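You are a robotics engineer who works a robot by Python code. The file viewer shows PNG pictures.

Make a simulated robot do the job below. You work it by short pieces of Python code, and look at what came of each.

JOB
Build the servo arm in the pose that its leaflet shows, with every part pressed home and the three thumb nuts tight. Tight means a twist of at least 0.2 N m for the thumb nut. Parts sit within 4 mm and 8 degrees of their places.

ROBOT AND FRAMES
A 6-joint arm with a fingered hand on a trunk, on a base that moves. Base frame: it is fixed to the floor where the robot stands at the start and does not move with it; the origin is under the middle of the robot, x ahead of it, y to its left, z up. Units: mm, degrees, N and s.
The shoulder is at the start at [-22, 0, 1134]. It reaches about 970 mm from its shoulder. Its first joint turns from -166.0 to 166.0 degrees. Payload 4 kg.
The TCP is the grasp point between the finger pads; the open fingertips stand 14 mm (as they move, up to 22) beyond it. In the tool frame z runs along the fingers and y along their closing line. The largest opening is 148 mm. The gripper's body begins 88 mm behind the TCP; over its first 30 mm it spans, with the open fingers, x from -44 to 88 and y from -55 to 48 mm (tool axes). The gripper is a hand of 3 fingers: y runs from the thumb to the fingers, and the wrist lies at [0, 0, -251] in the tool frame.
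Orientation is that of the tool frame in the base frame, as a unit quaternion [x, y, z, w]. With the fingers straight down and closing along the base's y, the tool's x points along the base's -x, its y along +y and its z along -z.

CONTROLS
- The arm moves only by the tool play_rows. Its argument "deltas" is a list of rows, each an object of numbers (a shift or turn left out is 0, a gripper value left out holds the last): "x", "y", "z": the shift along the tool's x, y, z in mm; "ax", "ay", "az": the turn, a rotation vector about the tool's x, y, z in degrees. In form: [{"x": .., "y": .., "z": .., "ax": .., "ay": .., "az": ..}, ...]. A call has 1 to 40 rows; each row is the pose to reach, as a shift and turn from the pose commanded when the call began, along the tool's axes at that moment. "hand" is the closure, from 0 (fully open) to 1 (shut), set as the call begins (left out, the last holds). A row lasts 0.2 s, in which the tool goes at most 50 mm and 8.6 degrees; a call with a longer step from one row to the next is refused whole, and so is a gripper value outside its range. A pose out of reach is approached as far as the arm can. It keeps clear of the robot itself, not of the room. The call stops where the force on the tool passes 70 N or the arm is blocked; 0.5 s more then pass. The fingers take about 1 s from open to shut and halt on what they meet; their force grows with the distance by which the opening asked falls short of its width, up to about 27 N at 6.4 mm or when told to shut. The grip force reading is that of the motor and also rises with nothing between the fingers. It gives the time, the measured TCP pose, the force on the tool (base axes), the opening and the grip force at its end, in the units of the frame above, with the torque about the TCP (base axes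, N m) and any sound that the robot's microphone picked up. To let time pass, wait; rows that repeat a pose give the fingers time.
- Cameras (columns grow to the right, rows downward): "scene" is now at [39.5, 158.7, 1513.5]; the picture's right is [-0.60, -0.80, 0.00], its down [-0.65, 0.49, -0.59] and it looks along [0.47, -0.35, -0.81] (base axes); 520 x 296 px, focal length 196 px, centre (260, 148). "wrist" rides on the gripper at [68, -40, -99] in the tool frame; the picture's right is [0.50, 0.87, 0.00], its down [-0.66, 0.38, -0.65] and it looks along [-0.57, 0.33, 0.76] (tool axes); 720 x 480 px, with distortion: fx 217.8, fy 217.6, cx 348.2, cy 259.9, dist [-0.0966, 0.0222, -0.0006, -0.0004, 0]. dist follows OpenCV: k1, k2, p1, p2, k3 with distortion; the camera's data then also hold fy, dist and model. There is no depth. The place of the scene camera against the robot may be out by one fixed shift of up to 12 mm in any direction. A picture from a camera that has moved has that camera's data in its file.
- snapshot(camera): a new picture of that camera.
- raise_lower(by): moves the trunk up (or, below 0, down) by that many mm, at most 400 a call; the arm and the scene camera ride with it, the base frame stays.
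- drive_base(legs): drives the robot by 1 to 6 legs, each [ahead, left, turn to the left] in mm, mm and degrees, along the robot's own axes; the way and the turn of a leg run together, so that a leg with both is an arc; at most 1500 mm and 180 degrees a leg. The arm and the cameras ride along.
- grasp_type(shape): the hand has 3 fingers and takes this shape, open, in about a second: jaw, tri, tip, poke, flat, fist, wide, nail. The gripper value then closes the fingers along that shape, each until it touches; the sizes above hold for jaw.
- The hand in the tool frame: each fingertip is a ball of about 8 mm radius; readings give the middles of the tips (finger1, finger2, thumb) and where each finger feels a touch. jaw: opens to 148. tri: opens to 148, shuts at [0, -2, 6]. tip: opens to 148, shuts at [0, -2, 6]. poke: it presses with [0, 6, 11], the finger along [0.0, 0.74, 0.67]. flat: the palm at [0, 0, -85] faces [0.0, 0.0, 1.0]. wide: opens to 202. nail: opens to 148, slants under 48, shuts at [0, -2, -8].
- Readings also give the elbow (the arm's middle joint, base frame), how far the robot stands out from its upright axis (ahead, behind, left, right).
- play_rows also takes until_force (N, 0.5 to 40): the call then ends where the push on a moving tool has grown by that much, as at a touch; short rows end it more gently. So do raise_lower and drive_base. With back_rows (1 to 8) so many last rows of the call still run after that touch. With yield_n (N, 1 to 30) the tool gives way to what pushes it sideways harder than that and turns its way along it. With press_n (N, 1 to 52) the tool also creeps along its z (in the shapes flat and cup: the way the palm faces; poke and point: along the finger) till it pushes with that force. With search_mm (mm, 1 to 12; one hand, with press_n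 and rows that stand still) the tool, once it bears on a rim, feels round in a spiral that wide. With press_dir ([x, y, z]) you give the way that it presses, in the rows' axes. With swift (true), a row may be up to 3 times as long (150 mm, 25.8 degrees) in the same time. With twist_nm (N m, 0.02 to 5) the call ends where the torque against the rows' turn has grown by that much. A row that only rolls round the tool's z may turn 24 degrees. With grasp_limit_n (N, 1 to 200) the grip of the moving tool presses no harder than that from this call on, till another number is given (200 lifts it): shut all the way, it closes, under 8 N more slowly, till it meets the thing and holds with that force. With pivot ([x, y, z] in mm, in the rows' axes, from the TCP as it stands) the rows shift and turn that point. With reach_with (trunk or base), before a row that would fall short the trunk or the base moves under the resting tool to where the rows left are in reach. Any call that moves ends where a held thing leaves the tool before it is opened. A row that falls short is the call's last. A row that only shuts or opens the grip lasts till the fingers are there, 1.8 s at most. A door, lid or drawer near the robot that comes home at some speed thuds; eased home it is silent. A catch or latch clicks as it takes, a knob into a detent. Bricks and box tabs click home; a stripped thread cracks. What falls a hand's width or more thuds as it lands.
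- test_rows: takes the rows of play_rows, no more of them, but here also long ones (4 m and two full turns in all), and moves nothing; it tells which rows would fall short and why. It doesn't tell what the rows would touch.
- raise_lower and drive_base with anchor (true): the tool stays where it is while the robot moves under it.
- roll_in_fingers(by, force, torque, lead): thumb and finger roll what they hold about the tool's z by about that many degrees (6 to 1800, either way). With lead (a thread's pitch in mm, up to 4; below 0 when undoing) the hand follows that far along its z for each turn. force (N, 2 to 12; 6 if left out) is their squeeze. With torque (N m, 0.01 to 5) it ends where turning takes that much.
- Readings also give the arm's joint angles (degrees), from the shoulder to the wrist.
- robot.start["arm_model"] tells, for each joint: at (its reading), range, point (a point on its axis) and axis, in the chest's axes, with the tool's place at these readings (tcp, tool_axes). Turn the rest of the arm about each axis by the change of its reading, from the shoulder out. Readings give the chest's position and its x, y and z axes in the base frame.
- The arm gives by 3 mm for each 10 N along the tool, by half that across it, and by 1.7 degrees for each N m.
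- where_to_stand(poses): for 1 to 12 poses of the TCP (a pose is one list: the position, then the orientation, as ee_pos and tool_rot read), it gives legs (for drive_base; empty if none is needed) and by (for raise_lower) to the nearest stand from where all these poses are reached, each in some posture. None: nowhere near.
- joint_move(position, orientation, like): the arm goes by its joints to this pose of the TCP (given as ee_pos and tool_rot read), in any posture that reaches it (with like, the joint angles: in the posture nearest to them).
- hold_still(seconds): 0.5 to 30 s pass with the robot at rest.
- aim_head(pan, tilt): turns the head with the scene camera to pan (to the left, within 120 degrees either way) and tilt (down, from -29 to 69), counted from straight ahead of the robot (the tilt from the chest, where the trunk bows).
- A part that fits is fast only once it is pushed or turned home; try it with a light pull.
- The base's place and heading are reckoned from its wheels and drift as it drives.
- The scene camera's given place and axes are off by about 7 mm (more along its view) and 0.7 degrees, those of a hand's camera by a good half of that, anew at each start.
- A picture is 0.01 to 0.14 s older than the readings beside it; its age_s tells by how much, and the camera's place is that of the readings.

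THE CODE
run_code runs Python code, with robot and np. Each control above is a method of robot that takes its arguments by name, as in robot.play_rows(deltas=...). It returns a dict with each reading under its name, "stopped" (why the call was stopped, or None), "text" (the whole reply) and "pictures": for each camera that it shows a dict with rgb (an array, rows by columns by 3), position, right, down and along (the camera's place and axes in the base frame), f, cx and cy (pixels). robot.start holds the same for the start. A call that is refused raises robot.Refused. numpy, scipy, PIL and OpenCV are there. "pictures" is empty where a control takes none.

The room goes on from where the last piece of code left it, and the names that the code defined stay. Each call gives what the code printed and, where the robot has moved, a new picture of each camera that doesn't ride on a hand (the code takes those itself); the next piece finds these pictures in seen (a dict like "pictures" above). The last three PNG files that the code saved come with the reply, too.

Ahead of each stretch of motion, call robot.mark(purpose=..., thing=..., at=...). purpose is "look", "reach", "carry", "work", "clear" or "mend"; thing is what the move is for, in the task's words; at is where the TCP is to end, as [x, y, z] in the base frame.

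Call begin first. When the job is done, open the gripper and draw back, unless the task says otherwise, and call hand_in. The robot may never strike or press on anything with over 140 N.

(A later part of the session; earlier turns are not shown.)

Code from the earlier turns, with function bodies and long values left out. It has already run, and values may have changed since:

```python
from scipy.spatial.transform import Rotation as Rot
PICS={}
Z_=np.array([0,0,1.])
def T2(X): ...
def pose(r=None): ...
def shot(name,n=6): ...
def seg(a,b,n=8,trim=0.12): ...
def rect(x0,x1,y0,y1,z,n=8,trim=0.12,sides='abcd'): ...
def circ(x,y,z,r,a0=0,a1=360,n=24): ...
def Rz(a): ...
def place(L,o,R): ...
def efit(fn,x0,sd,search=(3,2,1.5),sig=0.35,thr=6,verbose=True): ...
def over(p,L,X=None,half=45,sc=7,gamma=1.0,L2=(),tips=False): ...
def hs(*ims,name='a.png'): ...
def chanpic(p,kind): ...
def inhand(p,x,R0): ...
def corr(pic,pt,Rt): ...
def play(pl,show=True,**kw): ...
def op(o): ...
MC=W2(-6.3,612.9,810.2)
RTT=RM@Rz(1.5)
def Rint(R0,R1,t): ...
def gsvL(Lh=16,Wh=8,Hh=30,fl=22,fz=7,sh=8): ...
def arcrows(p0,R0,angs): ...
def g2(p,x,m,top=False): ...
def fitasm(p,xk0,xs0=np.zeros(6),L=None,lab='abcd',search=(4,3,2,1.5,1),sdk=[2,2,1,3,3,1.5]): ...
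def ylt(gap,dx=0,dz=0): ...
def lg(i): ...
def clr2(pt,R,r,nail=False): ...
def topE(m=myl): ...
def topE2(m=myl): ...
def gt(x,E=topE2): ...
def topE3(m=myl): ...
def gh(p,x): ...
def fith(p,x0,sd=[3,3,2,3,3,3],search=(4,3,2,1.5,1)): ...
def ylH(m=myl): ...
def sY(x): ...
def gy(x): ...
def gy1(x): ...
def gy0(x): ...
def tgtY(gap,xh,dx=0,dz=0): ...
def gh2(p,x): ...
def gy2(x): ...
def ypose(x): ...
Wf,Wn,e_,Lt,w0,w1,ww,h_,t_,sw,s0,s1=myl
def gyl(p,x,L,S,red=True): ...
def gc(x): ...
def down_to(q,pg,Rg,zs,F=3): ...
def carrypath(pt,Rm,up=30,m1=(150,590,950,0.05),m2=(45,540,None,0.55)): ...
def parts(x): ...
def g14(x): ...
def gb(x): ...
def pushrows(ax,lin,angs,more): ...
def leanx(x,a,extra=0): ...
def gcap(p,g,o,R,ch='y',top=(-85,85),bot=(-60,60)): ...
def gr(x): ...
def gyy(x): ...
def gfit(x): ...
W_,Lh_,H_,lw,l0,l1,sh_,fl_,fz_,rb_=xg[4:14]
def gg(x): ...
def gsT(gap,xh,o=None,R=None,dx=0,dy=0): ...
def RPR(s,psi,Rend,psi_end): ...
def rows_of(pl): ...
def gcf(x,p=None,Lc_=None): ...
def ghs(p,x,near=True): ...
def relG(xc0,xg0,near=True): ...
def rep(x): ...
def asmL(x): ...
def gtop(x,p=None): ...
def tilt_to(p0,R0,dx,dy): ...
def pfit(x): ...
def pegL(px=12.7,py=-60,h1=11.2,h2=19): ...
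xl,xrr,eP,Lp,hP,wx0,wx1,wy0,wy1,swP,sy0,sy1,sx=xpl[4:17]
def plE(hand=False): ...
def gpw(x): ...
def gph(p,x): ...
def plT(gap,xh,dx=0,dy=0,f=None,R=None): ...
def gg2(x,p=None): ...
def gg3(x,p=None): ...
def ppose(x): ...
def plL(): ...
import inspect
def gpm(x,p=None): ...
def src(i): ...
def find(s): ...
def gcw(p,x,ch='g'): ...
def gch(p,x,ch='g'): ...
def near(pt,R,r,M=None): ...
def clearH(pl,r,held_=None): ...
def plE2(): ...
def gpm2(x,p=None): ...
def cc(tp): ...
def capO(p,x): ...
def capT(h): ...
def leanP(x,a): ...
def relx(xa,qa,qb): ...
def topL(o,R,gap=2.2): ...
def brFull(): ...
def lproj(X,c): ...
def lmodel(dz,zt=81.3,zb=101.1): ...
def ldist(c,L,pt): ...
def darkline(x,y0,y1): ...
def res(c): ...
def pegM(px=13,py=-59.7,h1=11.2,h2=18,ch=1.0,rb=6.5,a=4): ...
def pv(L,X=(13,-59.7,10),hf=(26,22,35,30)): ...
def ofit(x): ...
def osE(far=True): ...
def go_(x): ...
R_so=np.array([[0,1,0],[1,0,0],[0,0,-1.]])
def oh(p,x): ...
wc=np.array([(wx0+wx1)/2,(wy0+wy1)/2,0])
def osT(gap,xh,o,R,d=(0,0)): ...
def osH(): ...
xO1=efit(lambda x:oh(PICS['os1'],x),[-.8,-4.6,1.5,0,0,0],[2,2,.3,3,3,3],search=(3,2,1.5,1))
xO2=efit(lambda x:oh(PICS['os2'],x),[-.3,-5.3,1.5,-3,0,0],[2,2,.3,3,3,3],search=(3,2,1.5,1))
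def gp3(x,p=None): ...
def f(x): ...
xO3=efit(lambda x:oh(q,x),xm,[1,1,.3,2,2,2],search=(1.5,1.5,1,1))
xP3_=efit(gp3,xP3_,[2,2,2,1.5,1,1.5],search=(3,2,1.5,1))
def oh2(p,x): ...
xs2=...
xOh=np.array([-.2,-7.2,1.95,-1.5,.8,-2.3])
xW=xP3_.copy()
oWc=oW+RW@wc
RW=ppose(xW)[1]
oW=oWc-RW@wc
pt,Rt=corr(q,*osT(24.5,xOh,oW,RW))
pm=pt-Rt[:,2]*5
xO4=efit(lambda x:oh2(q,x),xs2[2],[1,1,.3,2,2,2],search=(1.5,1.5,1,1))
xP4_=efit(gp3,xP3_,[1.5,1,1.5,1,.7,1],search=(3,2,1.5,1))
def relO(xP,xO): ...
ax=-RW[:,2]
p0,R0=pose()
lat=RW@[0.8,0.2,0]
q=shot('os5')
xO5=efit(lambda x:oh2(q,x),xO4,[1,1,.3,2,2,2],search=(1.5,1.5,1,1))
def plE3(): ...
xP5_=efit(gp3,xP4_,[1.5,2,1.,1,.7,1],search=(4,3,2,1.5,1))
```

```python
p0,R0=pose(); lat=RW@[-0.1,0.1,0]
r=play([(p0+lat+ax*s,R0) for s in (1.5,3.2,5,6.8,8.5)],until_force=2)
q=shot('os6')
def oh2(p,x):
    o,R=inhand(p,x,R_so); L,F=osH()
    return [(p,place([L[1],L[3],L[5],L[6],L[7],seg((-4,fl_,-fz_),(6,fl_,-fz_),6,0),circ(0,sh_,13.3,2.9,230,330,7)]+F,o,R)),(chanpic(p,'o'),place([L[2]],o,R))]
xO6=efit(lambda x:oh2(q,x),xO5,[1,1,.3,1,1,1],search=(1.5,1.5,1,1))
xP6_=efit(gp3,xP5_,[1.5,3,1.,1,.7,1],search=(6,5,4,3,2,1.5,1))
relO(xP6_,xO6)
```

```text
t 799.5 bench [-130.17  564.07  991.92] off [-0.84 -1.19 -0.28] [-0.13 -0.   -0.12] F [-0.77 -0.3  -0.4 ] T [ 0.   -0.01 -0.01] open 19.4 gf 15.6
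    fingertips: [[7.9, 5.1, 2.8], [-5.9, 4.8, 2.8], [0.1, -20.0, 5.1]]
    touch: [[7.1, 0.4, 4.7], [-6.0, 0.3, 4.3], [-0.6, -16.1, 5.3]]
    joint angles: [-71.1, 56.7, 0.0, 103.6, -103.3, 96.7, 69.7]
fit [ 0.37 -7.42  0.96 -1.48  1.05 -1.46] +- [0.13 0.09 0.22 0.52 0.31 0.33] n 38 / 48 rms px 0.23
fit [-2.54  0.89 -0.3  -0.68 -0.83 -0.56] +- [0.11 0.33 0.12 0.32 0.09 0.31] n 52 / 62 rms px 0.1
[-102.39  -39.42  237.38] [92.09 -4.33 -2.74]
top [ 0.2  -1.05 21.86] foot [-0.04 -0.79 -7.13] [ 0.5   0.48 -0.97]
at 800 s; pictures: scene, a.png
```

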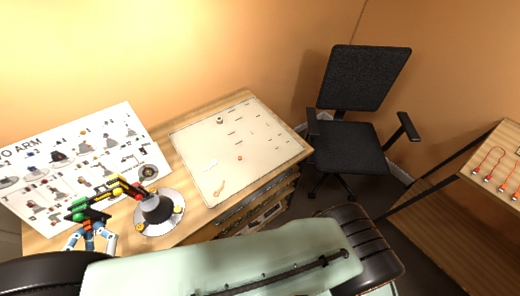

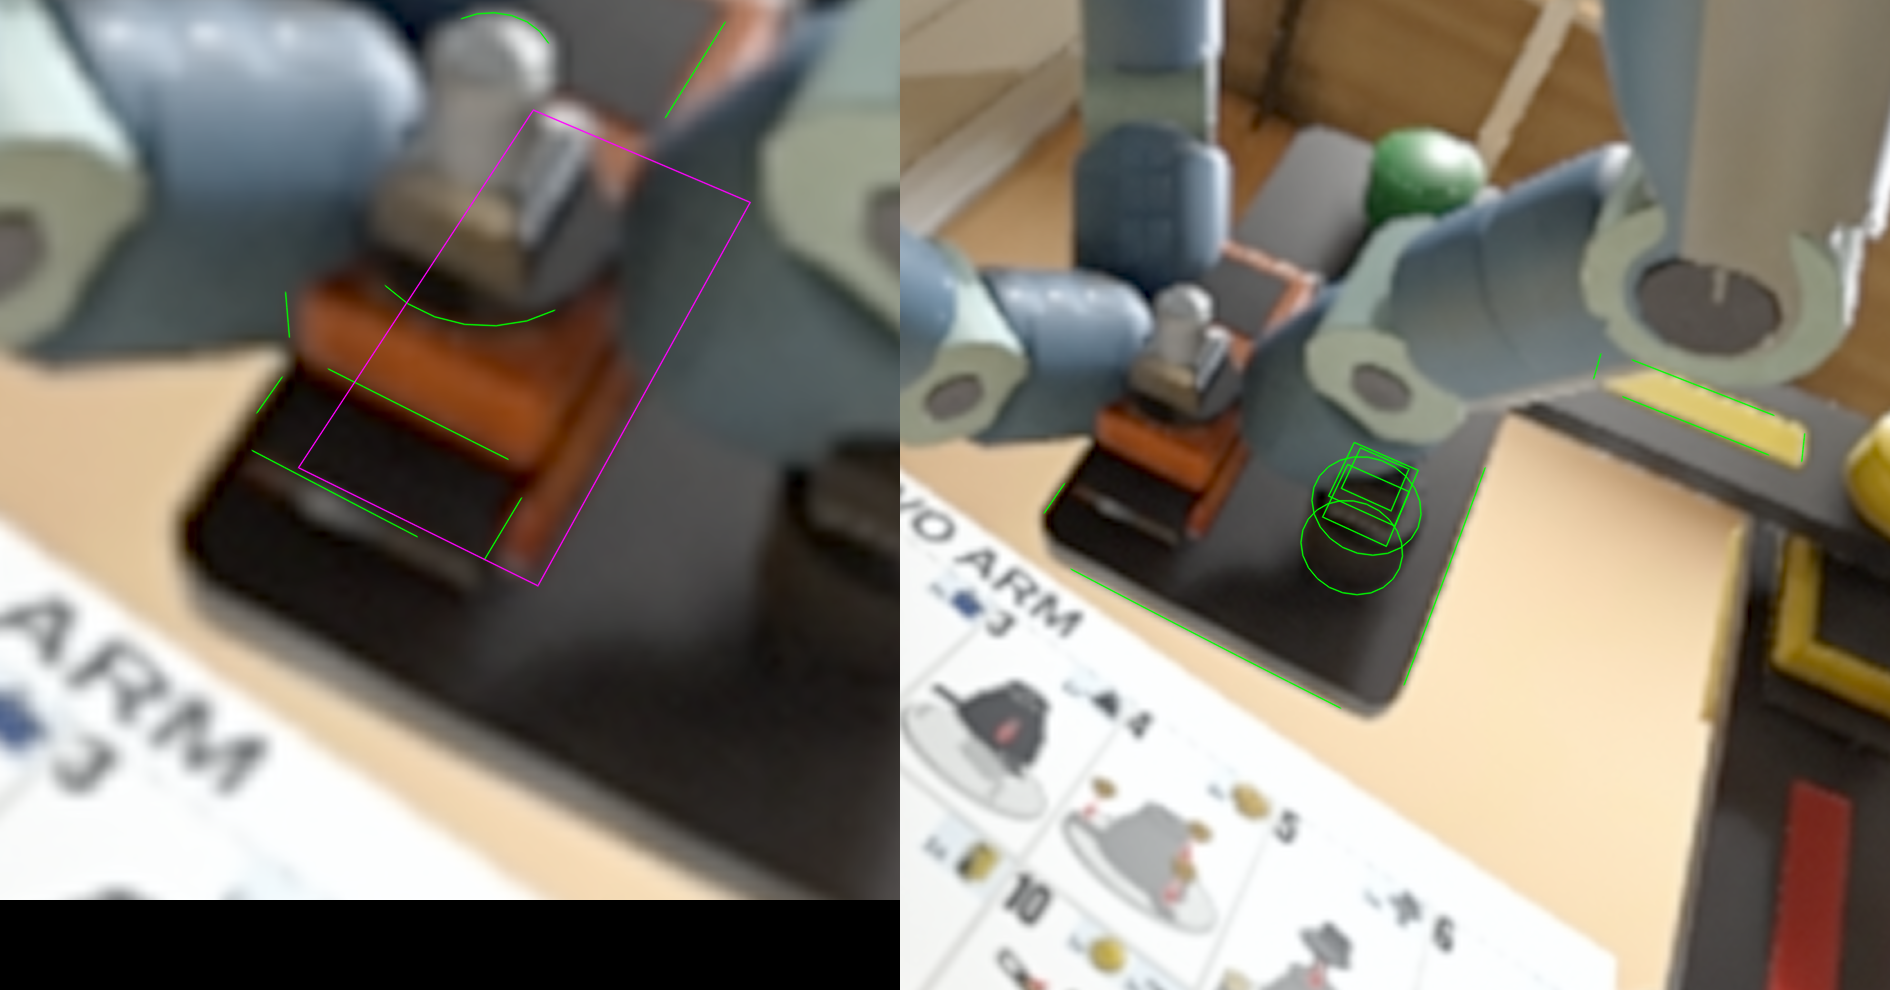

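```python
p0,R0=pose(); lat=RW@[-0.2,-0.2,0]
r=play([(p0+lat+ax*s,R0) for s in (1.2,2.4,3.6)],until_force=2)
q=shot('os7')
def gp3(x,p=None):
    p=q if p is None else p
    o,R=ppose(x); oy=o+R@[88.25,0,-17.2]; Ry=R@Rz(90)
    return [(p,place(plE3(),o,R)),(chanpic(p,'y'),place([seg((-sw,s0+2,.2),(-sw,s1-10,.2),8,0),seg((-3,s0,.2),(3,s0,.2),4,0),seg((sw,s0+2,.2),(sw,s0+9,.2),4,0)],oy,Ry))]
xO7=efit(lambda x:oh2(q,x),xO6,[1,1,.3,1,1,1],search=(1.5,1.5,1,1))
xP7_=efit(gp3,xP6_,[1.5,3,1.,1,.7,1],search=(6,5,4,3,2,1.5,1))
relO(xP7_,xO7)
```

```text
t 801.0 bench [-130.03  566.6   992.36] off [-0.79 -1.36  0.43] [-0.2   0.05 -0.17] F [-0.54 -0.47  0.2 ] T [ 0.02  0.03 -0.01] open 19.8 gf 15.1
    fingertips: [[7.9, 5.1, 2.8], [-5.9, 4.8, 2.8], [0.1, -20.0, 5.1]]
    touch: [[7.4, -0.3, 5.1], [-5.5, 0.1, 4.7], [-0.1, -16.2, 5.0]]
    joint angles: [-70.9, 56.6, 0.0, 103.5, -103.5, 96.5, 69.5]
    stopped in row 3: the force on the tool changed by as much as was asked; the commanded pose now lies on the row's line, as far along as the tool got
fit [ 0.48 -7.39  0.66 -1.28  1.01 -1.74] +- [0.14 0.09 0.22 0.53 0.3  0.34] n 39 / 48 rms px 0.24
fit [-2.48  4.22  0.33 -1.5  -0.59 -0.92] +- [0.12 0.36 0.13 0.36 0.1  0.35] n 46 / 46 rms px 0.11
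[-102.33  -36.09  238.02] [91.27 -4.13 -3.04]
top [ 0.2  -1.7  21.83] foot [-0.08 -1.03 -7.16] [ 1.32  0.56 -0.51]
at 801 s; pictures: scene, a.png
```

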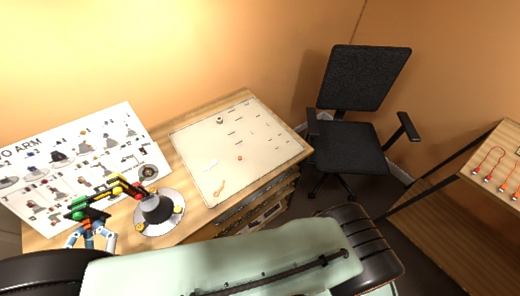

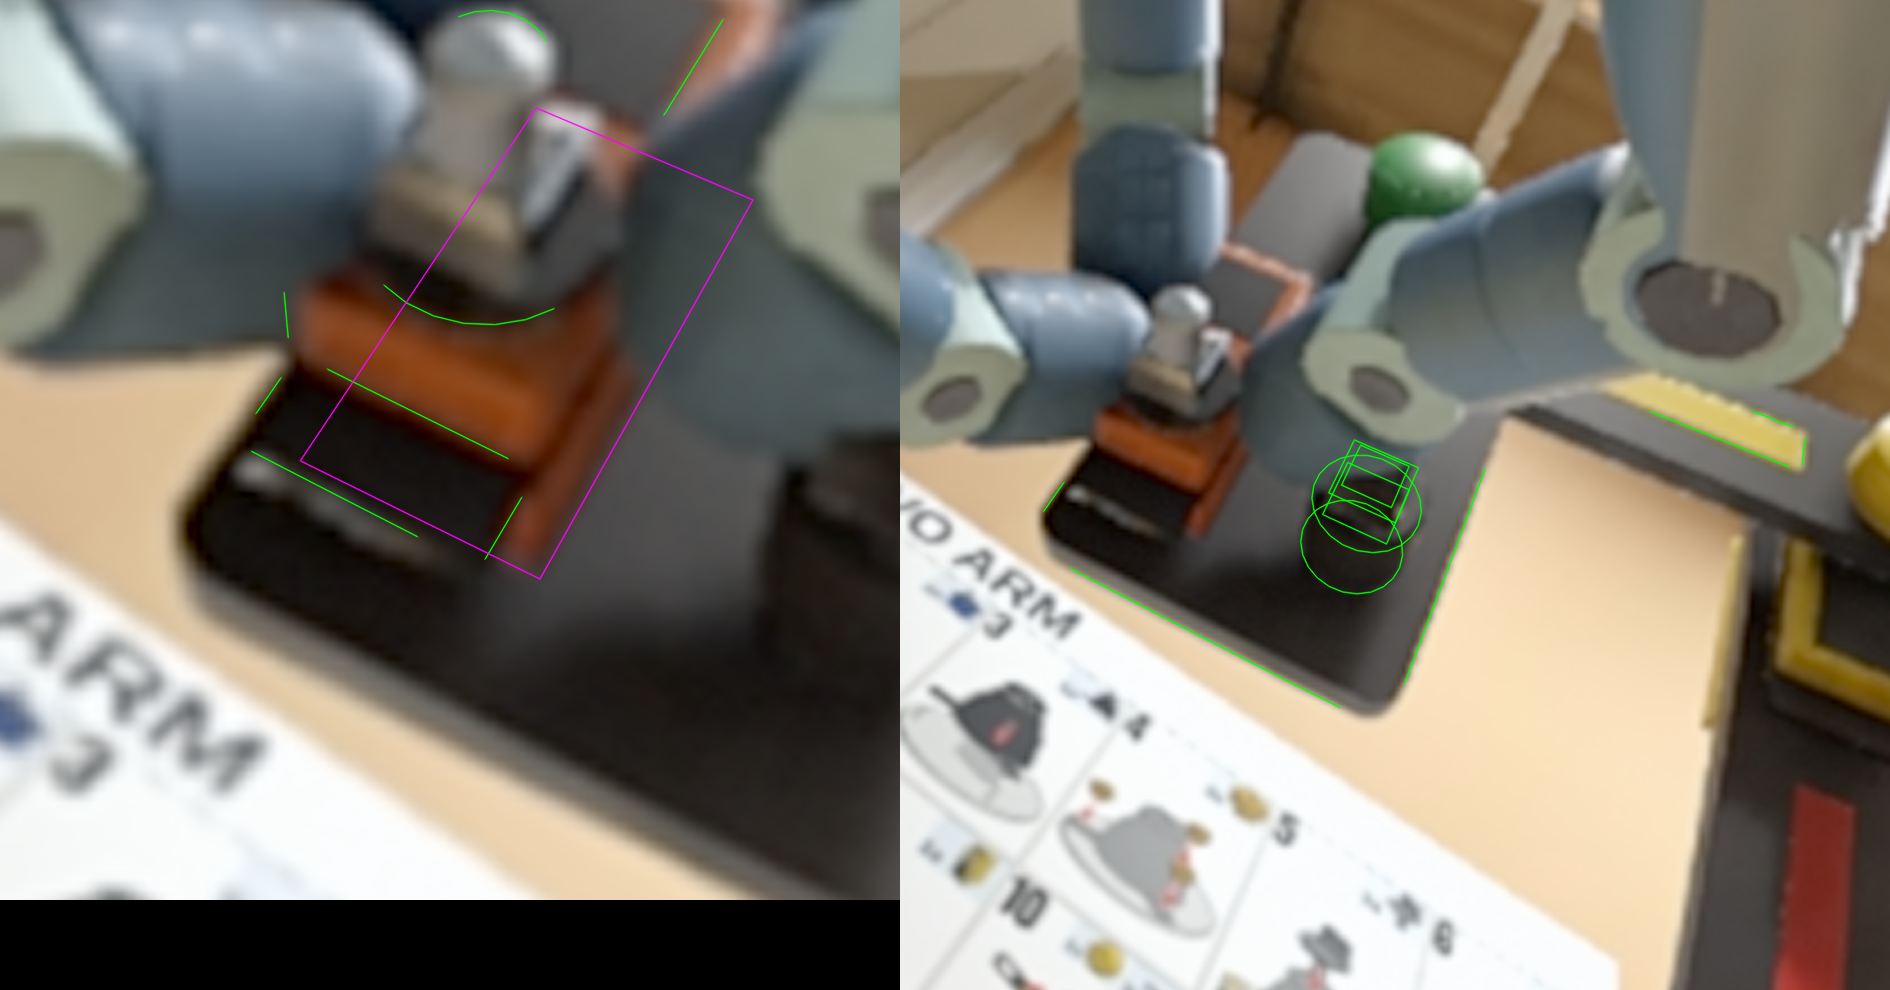

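```python
o7,R7=ppose(xP7_); c=o7+R7@(wc+[0,0,-2.7]); p0,R0=pose(); ax=-R7[:,2]
pl=[]
for a,s in ((2.4,0),(4.8,0.2),(7.2,0.8),(7.2,1.8),(7.2,2.8),(7.2,3.6)):
    Rw=Rot.from_rotvec(-R7[:,1]*np.radians(a)).as_matrix(); pl.append((c+Rw@(p0-c)+ax*s-Z_*0.1*a,Rw@R0))
r=play(pl,until_force=3)
q=shot('os8')
xO8=efit(lambda x:oh2(q,x),xO7,[1,1,.3,1,1,1],search=(1.5,1.5,1,1))
xP8_=efit(gp3,xP7_,[1.5,3,1.,1,.7,1],search=(7,6,5,4,3,2,1.5,1))
relO(xP8_,xO8)
```

```text
t 803.0 bench [-132.86  570.15  991.29] off [-1.25 -2.18  0.29] [-0.13 -0.05  0.03] F [-1.33 -1.39  1.3 ] T [-0.01 -0.05  0.03] open 19.8 gf 14.8
    fingertips: [[7.9, 5.1, 2.8], [-5.9, 4.8, 2.8], [0.1, -20.0, 5.1]]
    touch: [[6.7, -0.5, 5.1], [-5.8, 0.3, 4.9], [-0.5, -14.2, 5.1]]
    joint angles: [-70.9, 59.5, 0.0, 95.7, -97.8, 98.7, 65.1]
    stopped in row 6: the force on the tool changed by as much as was asked; the commanded pose now lies on the row's line, as far along as the tool got
fit [ 0.18 -7.41  0.84 -1.08  0.42 -1.92] +- [0.14 0.09 0.22 0.58 0.32 0.33] n 37 / 48 rms px 0.26
fit [-3.59  3.08 -0.77 -1.01 -1.13 -1.04] +- [0.13 0.38 0.13 0.32 0.1  0.35] n 46 / 46 rms px 0.09
[-103.45  -37.23  236.92] [91.78 -4.64 -3.2 ]
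top [-2.5  -1.29 18.79] foot [  0.8   -0.53 -10.01] [ 1.53 -6.54 -0.64]
at 803 s; pictures: scene, a.png
```

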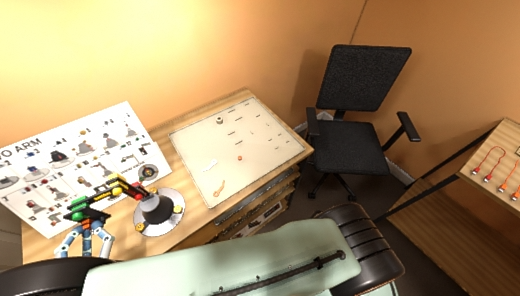

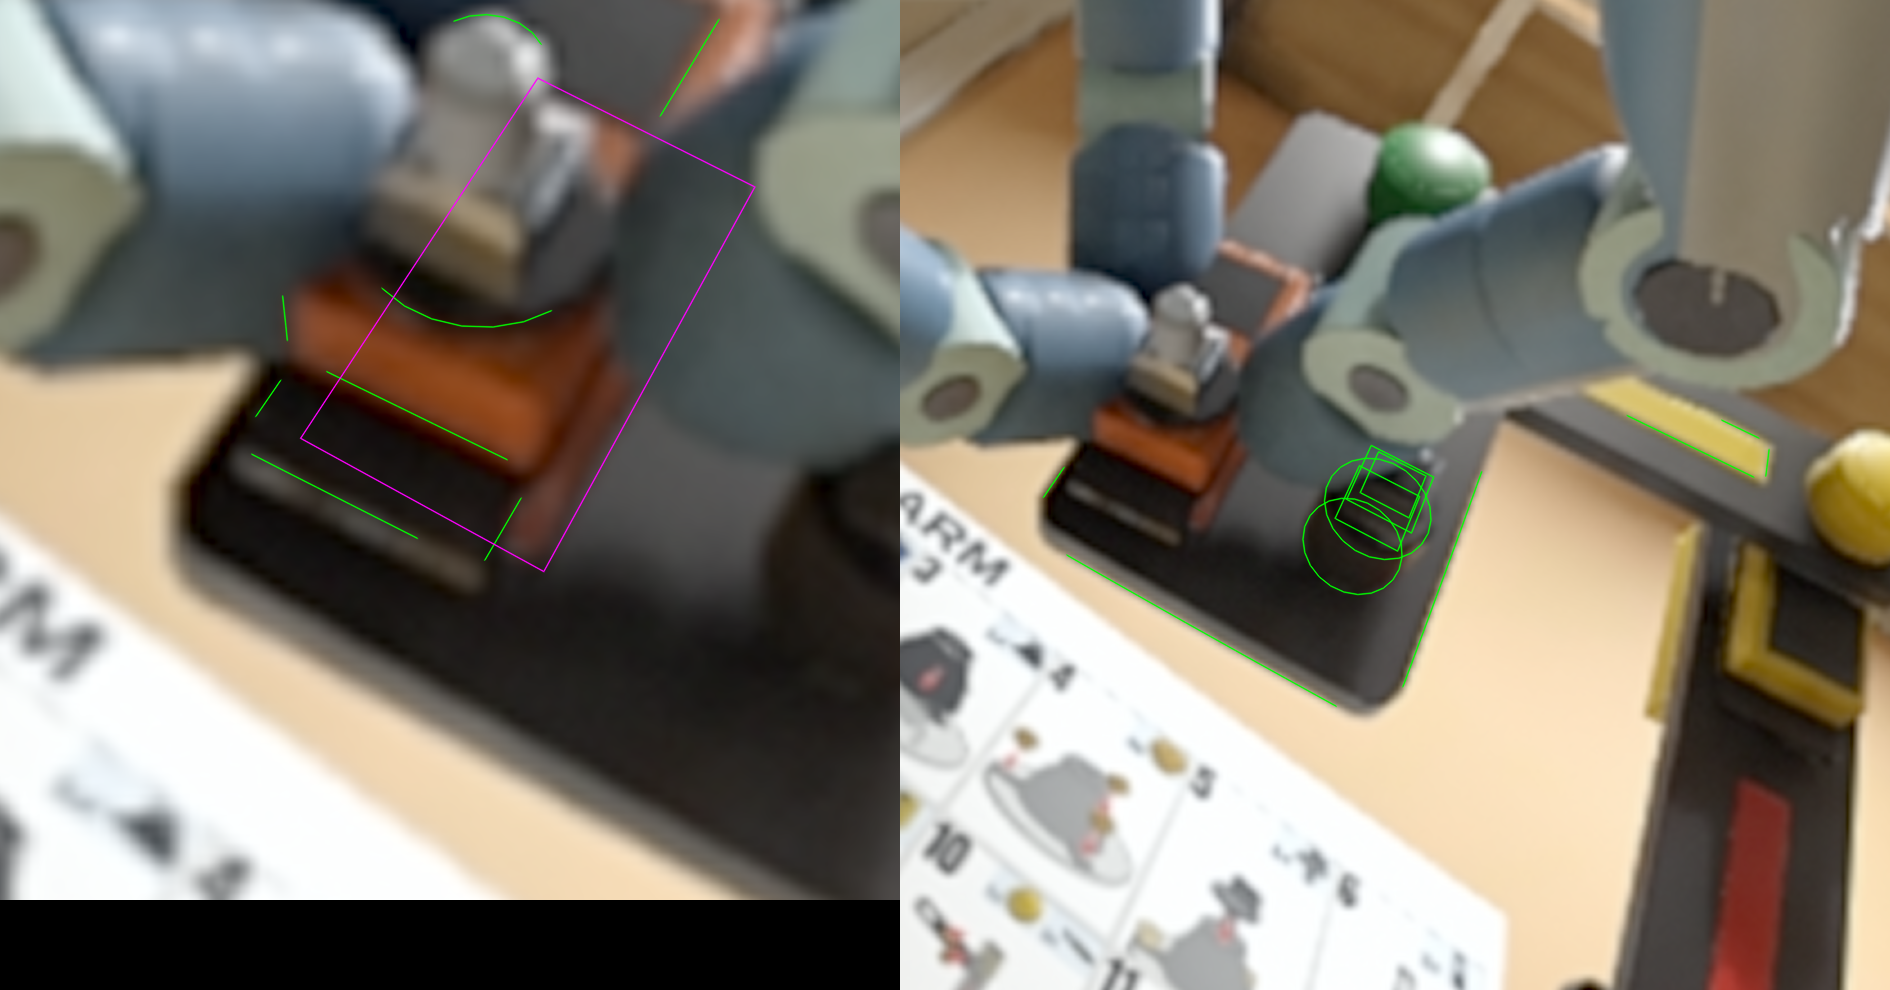

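```python
p0,R0=pose(); ax=R0[:,2]*0.6-R7[:,2]*0.4
r=play([(p0+Z_*1.2+ax*s,R0) for s in (0.2,1.2,2.2,3.2)],until_force=3)
q=shot('os9')
xO9=efit(lambda x:oh2(q,x),xO8,[1,1,.3,1,1,1],search=(1.5,1.5,1,1))
xP9_=efit(gp3,xP8_,[1.5,3,1.,1,.7,1],search=(7,6,5,4,3,2,1.5,1))
relO(xP9_,xO9)
```

```text
t 804.1 bench [-131.8   574.63  992.97] off [-0.89 -0.81  0.6 ] [-0.02  0.01  0.2 ] F [-2.53 -2.25  0.6 ] T [ 0.01 -0.07  0.02] open 19.8 gf 14.9
    fingertips: [[7.9, 5.1, 2.8], [-5.9, 4.8, 2.8], [0.1, -20.0, 5.1]]
    touch: [[7.1, -0.3, 5.2], [-5.9, 0.6, 4.2], [0.6, -14.9, 4.4]]
    joint angles: [-70.5, 59.2, 0.0, 95.8, -98.2, 98.6, 65.1]
fit [ 0.12 -7.35  0.86 -1.2   0.41 -1.86] +- [0.13 0.09 0.21 0.53 0.29 0.32] n 37 / 48 rms px 0.19
fit [-3.11  7.45  0.87 -1.92 -0.87 -1.2 ] +- [0.12 0.38 0.13 0.32 0.1  0.35] n 46 / 46 rms px 0.09
[-102.96  -32.86  238.55] [90.86 -4.43 -3.29]
top [-2.35 -1.44 18.09] foot [  0.79  -0.19 -10.71] [ 2.51 -6.2  -0.59]
at 804 s; pictures: scene, a.png
```

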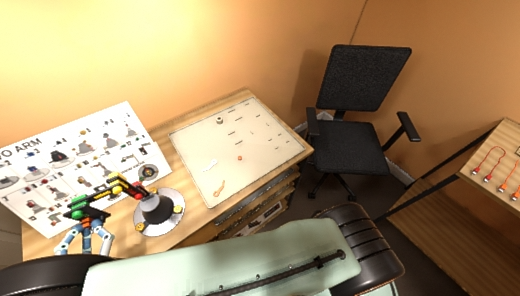

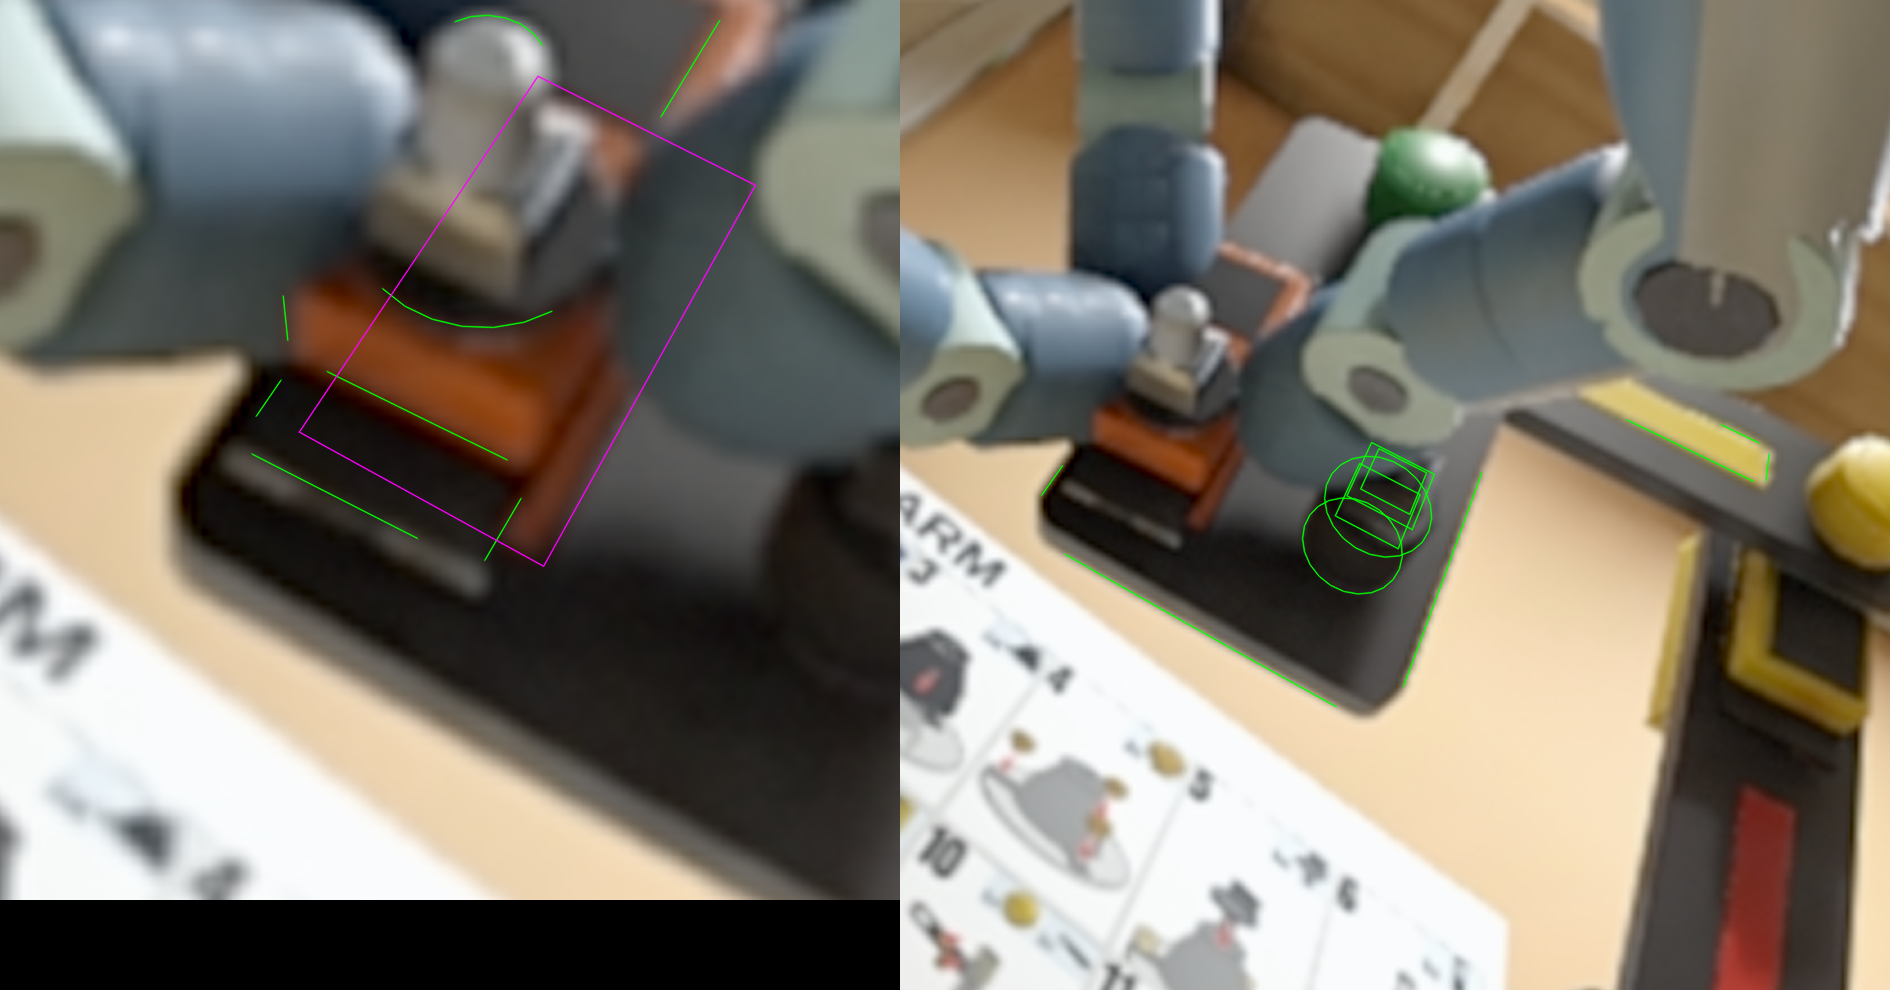

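```python
p0,R0=pose(); o9,R9=ppose(xP9_); ax=-R9[:,2]
r=play([(p0-R9[:,0]*l+ax*s,R0) for l,s in ((0.9,-0.3),(1.6,0),(1.9,0.8),(2.0,1.6))],until_force=4)
q=shot('os10')
xO10=efit(lambda x:oh2(q,x),xO9,[1,1,.3,1,1,1],search=(1.5,1.5,1,1))
xP10_=efit(gp3,xP9_,[1.5,3,1.,1,.7,1],search=(7,6,5,4,3,2,1.5,1))
relO(xP10_,xO10)
```

```text
t 805.4 bench [-133.69  576.06  992.23] off [-1.04 -1.24 -0.01] [-0.1  -0.06  0.04] F [-0.49 -2.38  1.3 ] T [-0.01 -0.02 -0.01] open 19.8 gf 15.3
    fingertips: [[7.9, 5.1, 2.8], [-5.9, 4.8, 2.8], [0.1, -20.0, 5.1]]
    touch: [[7.4, -0.1, 4.9], [-6.2, -0.2, 5.5], [-0.3, -14.1, 4.9]]
    joint angles: [-70.4, 59.5, 0.0, 95.2, -98.3, 98.4, 64.6]
fit [ 0.   -7.47  0.9  -1.11  0.94 -2.34] +- [0.13 0.09 0.21 0.54 0.3  0.31] n 40 / 48 rms px 0.23
fit [-4.91  8.9   0.15 -2.29 -1.1  -1.64] +- [0.12 0.38 0.13 0.32 0.1  0.35] n 46 / 46 rms px 0.11
[-104.77  -31.41  237.83] [90.5  -4.69 -3.7 ]
top [-2.36 -1.37 17.95] foot [  0.68  -0.23 -10.87] [ 2.28 -6.03 -0.37]
at 805 s; pictures: scene, a.png
```

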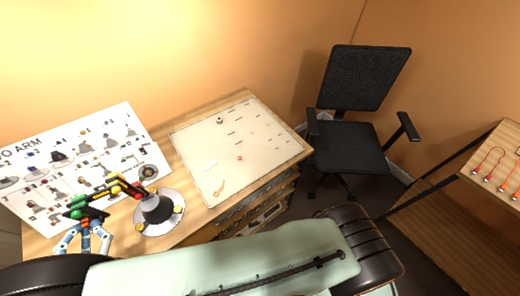

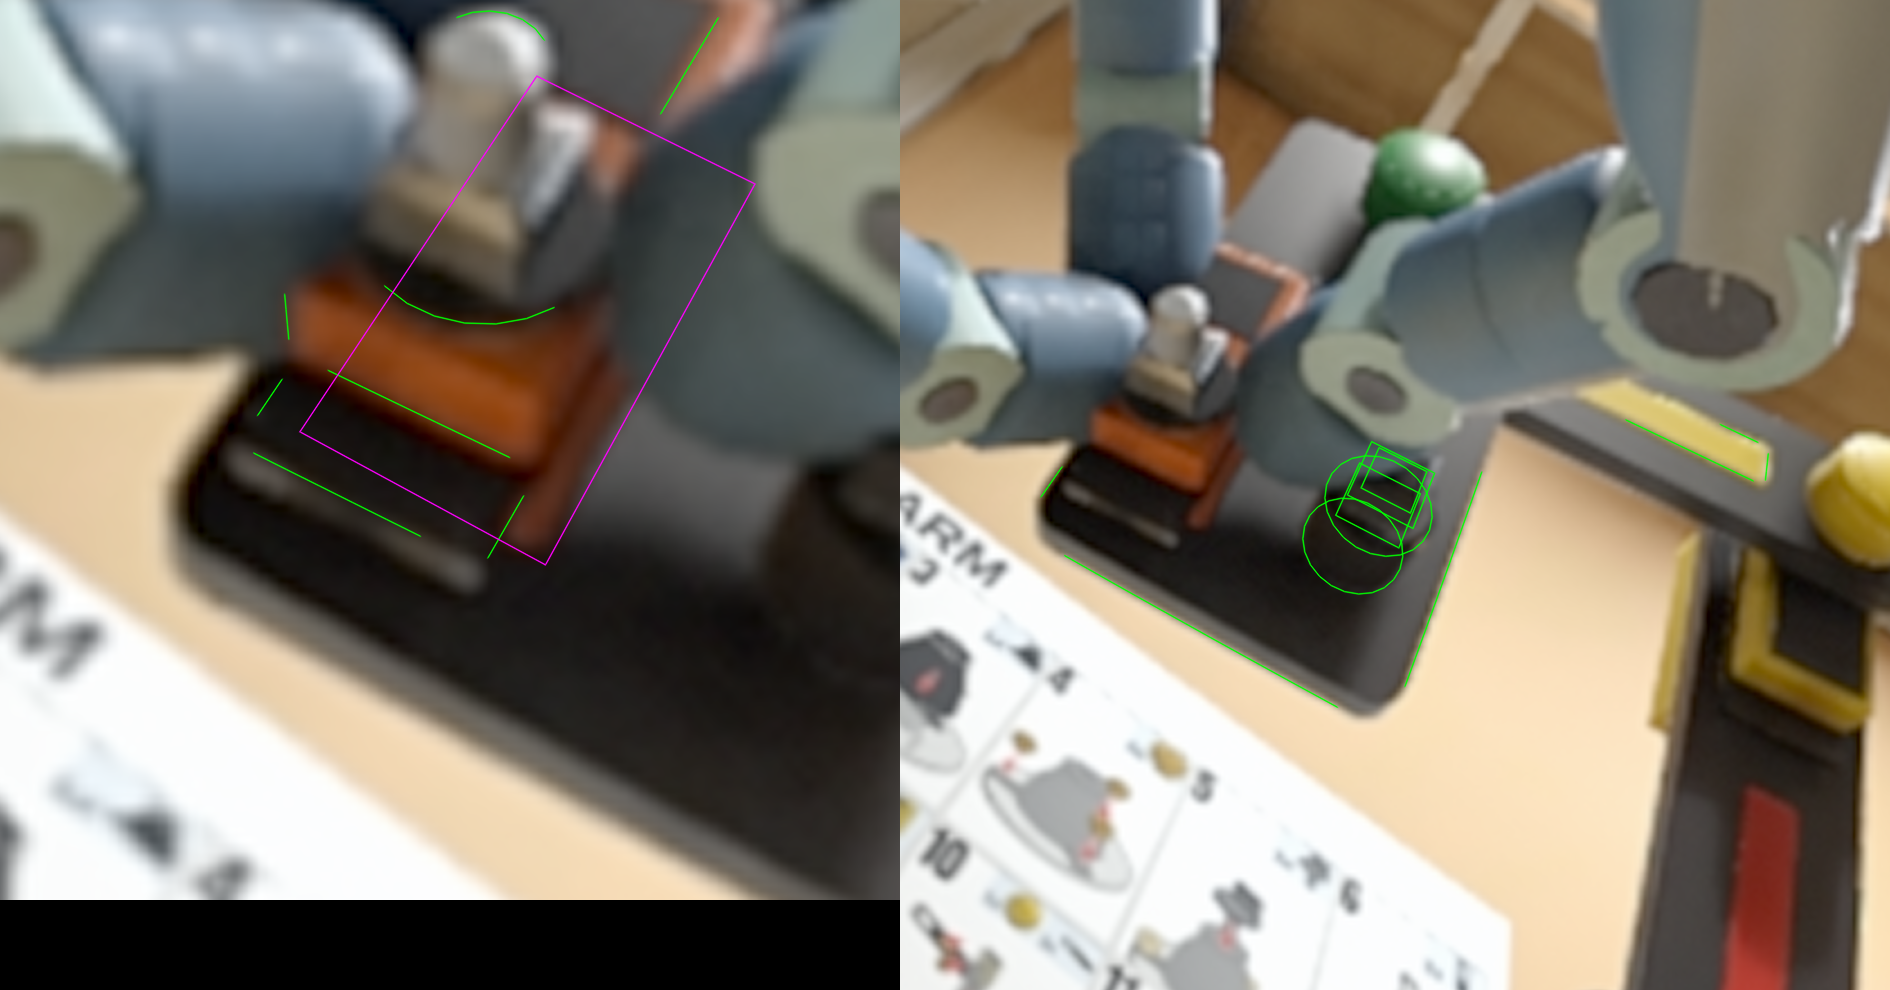

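```python
p0,R0=pose(); oR_,RR_=ppose(xP5_); nz=RR_[:,2]
nailT=np.array([0,-21.3,16.0])
lab_=oR_+RR_@(wc+[-0.5,7.3,20.5])
pP=lab_+nz*5-R0@nailT
pa=p0+RTT@[1.3,-6,-1]
pb=pa+nz*(nz@(pP-pa))
print(T2(p0),T2(pa),T2(pb),T2(pP))
rows=[(p0+RTT@[.1,-.4,0],R0),(p0+RTT@[.2,-.8,-.1],R0),(p0+RTT@[.4,-1.6,-.3],R0),(p0+RTT@[.8,-3.6,-.6],R0),(pa,R0),(pa+(pb-pa)*.25,R0),(pa+(pb-pa)*.58,R0),(pa+(pb-pa)*.9,R0),(pb+nz*1.5+(pP-pb)*0.12,R0),(pb+nz*2+(pP-pb)*0.5,R0),(pb+nz*1+(pP-pb)*0.88,R0),(pP,R0)]
robot.mark(purpose='reach',thing='orange servo',at=[float(v) for v in pP])
r=play(rows,hand=op(29))
q=shot('os11')
xP11_=efit(gp3,xP5_,[1.5,3,1.,1,.7,1],search=(7,6,5,4,3,2,1.5,1))
o,R=ppose(xP11_); print(RTT.T@(o-MC),Rot.from_matrix(RTT.T@R).as_euler('xyz',degrees=True))
hs(over(q,place(gsvL(15,7.5,28,21,8,6.8)+rect(-lw,lw,l0,l1,.3,2,0),o+R@(wc+[0,0,18]),R@Rz(180)),half=50,sc=9,gamma=.6,tips=True),over(q,sum([l for _,l in gp3(xP11_)],[]),X=o+R@[10,-50,0],half=110,sc=4.5,gamma=.6))
```

```text
[-132.65  577.31  992.24] [-131.89  571.22  991.24] [-134.88  548.85  990.44] [-149.25  550.5   997.9 ]
t 808.7 bench [-150.54  549.56  998.45] off [-1.29 -0.94  0.54] [-0.06  0.07 -0.04] F [-0.05  0.4   0.6 ] T [ 0.   -0.01  0.01] open 29.7 gf 0.1
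    fingertips: [[18.4, 11.4, 5.9], [-19.4, 10.8, 5.5], [-0.4, -21.9, 5.5]]
    joint angles: [-73.8, 59.8, 0.0, 93.5, -95.4, 99.7, 63.2]
fit [-1.78  0.02 -0.08 -0.42 -0.46 -0.27] +- [0.15 0.48 0.13 0.36 0.1  0.4 ] n 46 / 46 rms px 0.12
[-101.64  -40.29  237.6 ] [92.34 -3.95 -2.46]
at 809 s; pictures: scene, a.png
```

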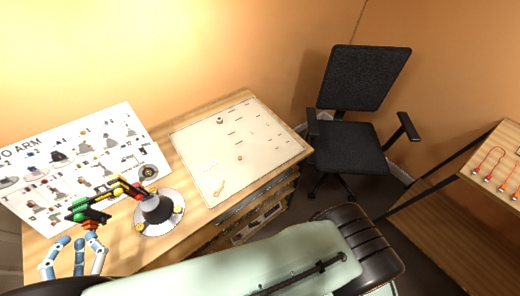

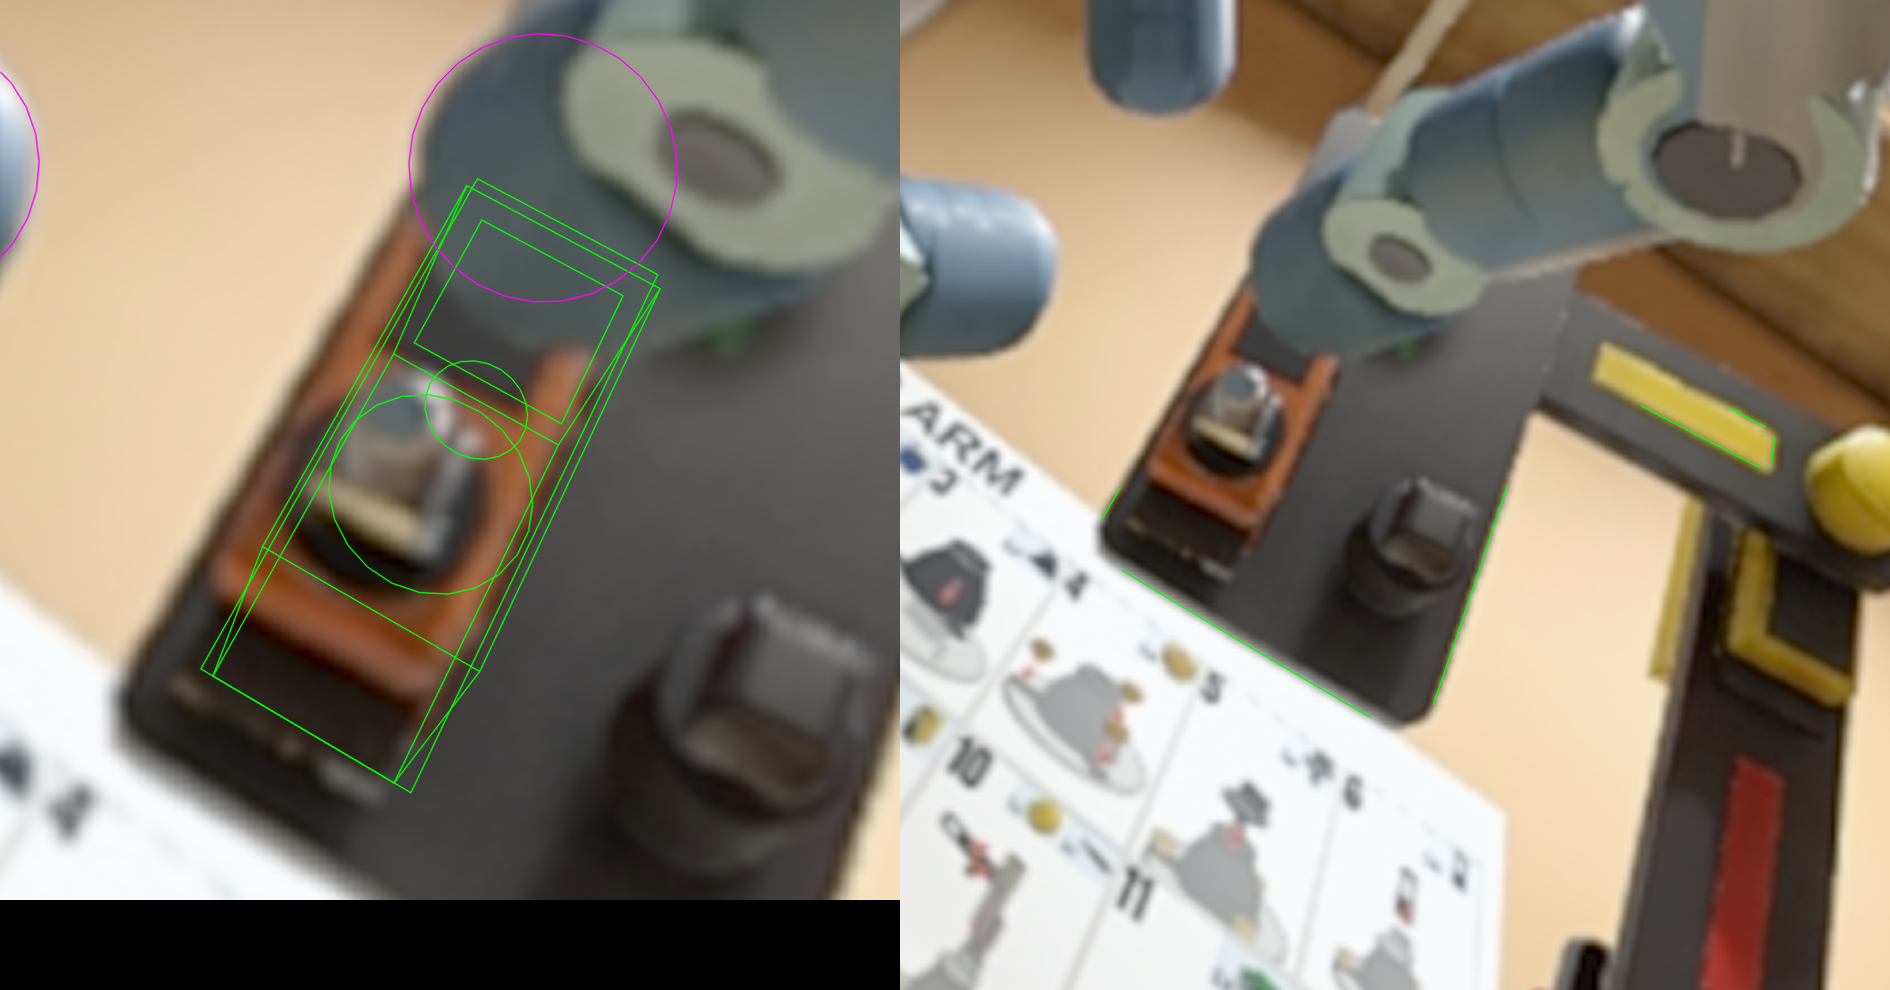

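```python
o5,R5=ppose(xP11_); nz=R5[:,2]
nail=q['tcp']+q['R']@nailT; rel=R5.T@(nail-o5)-wc; print(rel)
p0,R0=pose()
def nailat(x,y,z): return o5+R5@(wc+[x,y,z])
N=[nailat(-1.5,6.8,22.5),nailat(-1.8,6.6,19.5),nailat(-0.9,7.0,17.3),nailat(0,7.5,15),nailat(0.5,7.8,12.8)]
N+=[a for a,_ in arcrows(N[-1],R0,[1.0,2.0,3.0,4.0,4.8])]
ax2=Rot.from_rotvec(-RTT[:,0]*np.radians(5)).as_matrix()@(-nz); pe=N[-1]
N+=[pe+ax2*s+Z_*0.15*s for s in (1.3,2.6,3.8,5,6.2,7.4,8.6,9.8,11)]
plO=[(p0+n-nail,R0) for n in N]
robot.mark(purpose='work',thing='orange servo',at=[float(v) for v in plO[13][0]])
r=play(plO,until_force=4.5)
q=shot('os12')
xP12_=efit(gp3,leanP(xP11_,5.3)+[0,2,0,0,0,-1.3],[1.5,3,1.5,1.5,.7,1],search=(8,7,6,5,4,3,2,1.5,1))
o,R=ppose(xP12_); print(RTT.T@(o-MC),Rot.from_matrix(RTT.T@R).as_euler('xyz',degrees=True),'nail',R.T@(q['tcp']+q['R']@nailT-o)-wc)
hs(over(q,place(gsvL(15,7.5,10,21,8,6.8)+rect(-lw,lw,l0,l1,.3,2,0),o+R@(wc+[0,0,10]),R@Rz(180)),half=50,sc=9,gamma=.6),over(q,sum([l for _,l in gp3(xP12_)],[]),X=o+R@[10,-50,0],half=110,sc=4.5,gamma=.6))
```

```text
[-2.19  7.06 25.8 ]
t 812.7 bench [-144.55  575.64 1006.76] off [-1.04 -1.31  2.06] [-0.02 -0.01 -0.06] F [-0.72 -2.21  0.9 ] T [-0.02 -0.02 -0.09] open 29.6 gf 0.0
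    fingertips: [[18.4, 11.4, 5.9], [-19.4, 10.8, 5.5], [0.4, -22.7, 5.8]]
    touch: [-, -, [5.0, -25.1, 15.7]]
    joint angles: [-71.0, 58.6, 0.0, 93.5, -98.0, 98.4, 62.1]
    heard: snap
    stopped in row 17: the force on the tool changed by as much as was asked; the commanded pose now lies on the row's line, as far along as the tool got
fit [-3.48 13.57  3.08 -5.04 -0.99 -0.99] +- [0.13 0.4  0.11 0.3  0.09 0.34] n 46 / 46 rms px 0.1
[-103.34  -26.74  240.76] [87.74 -4.69 -2.86] nail [ 1.97 10.78  9.32]
at 813 s; pictures: scene, a.png
```

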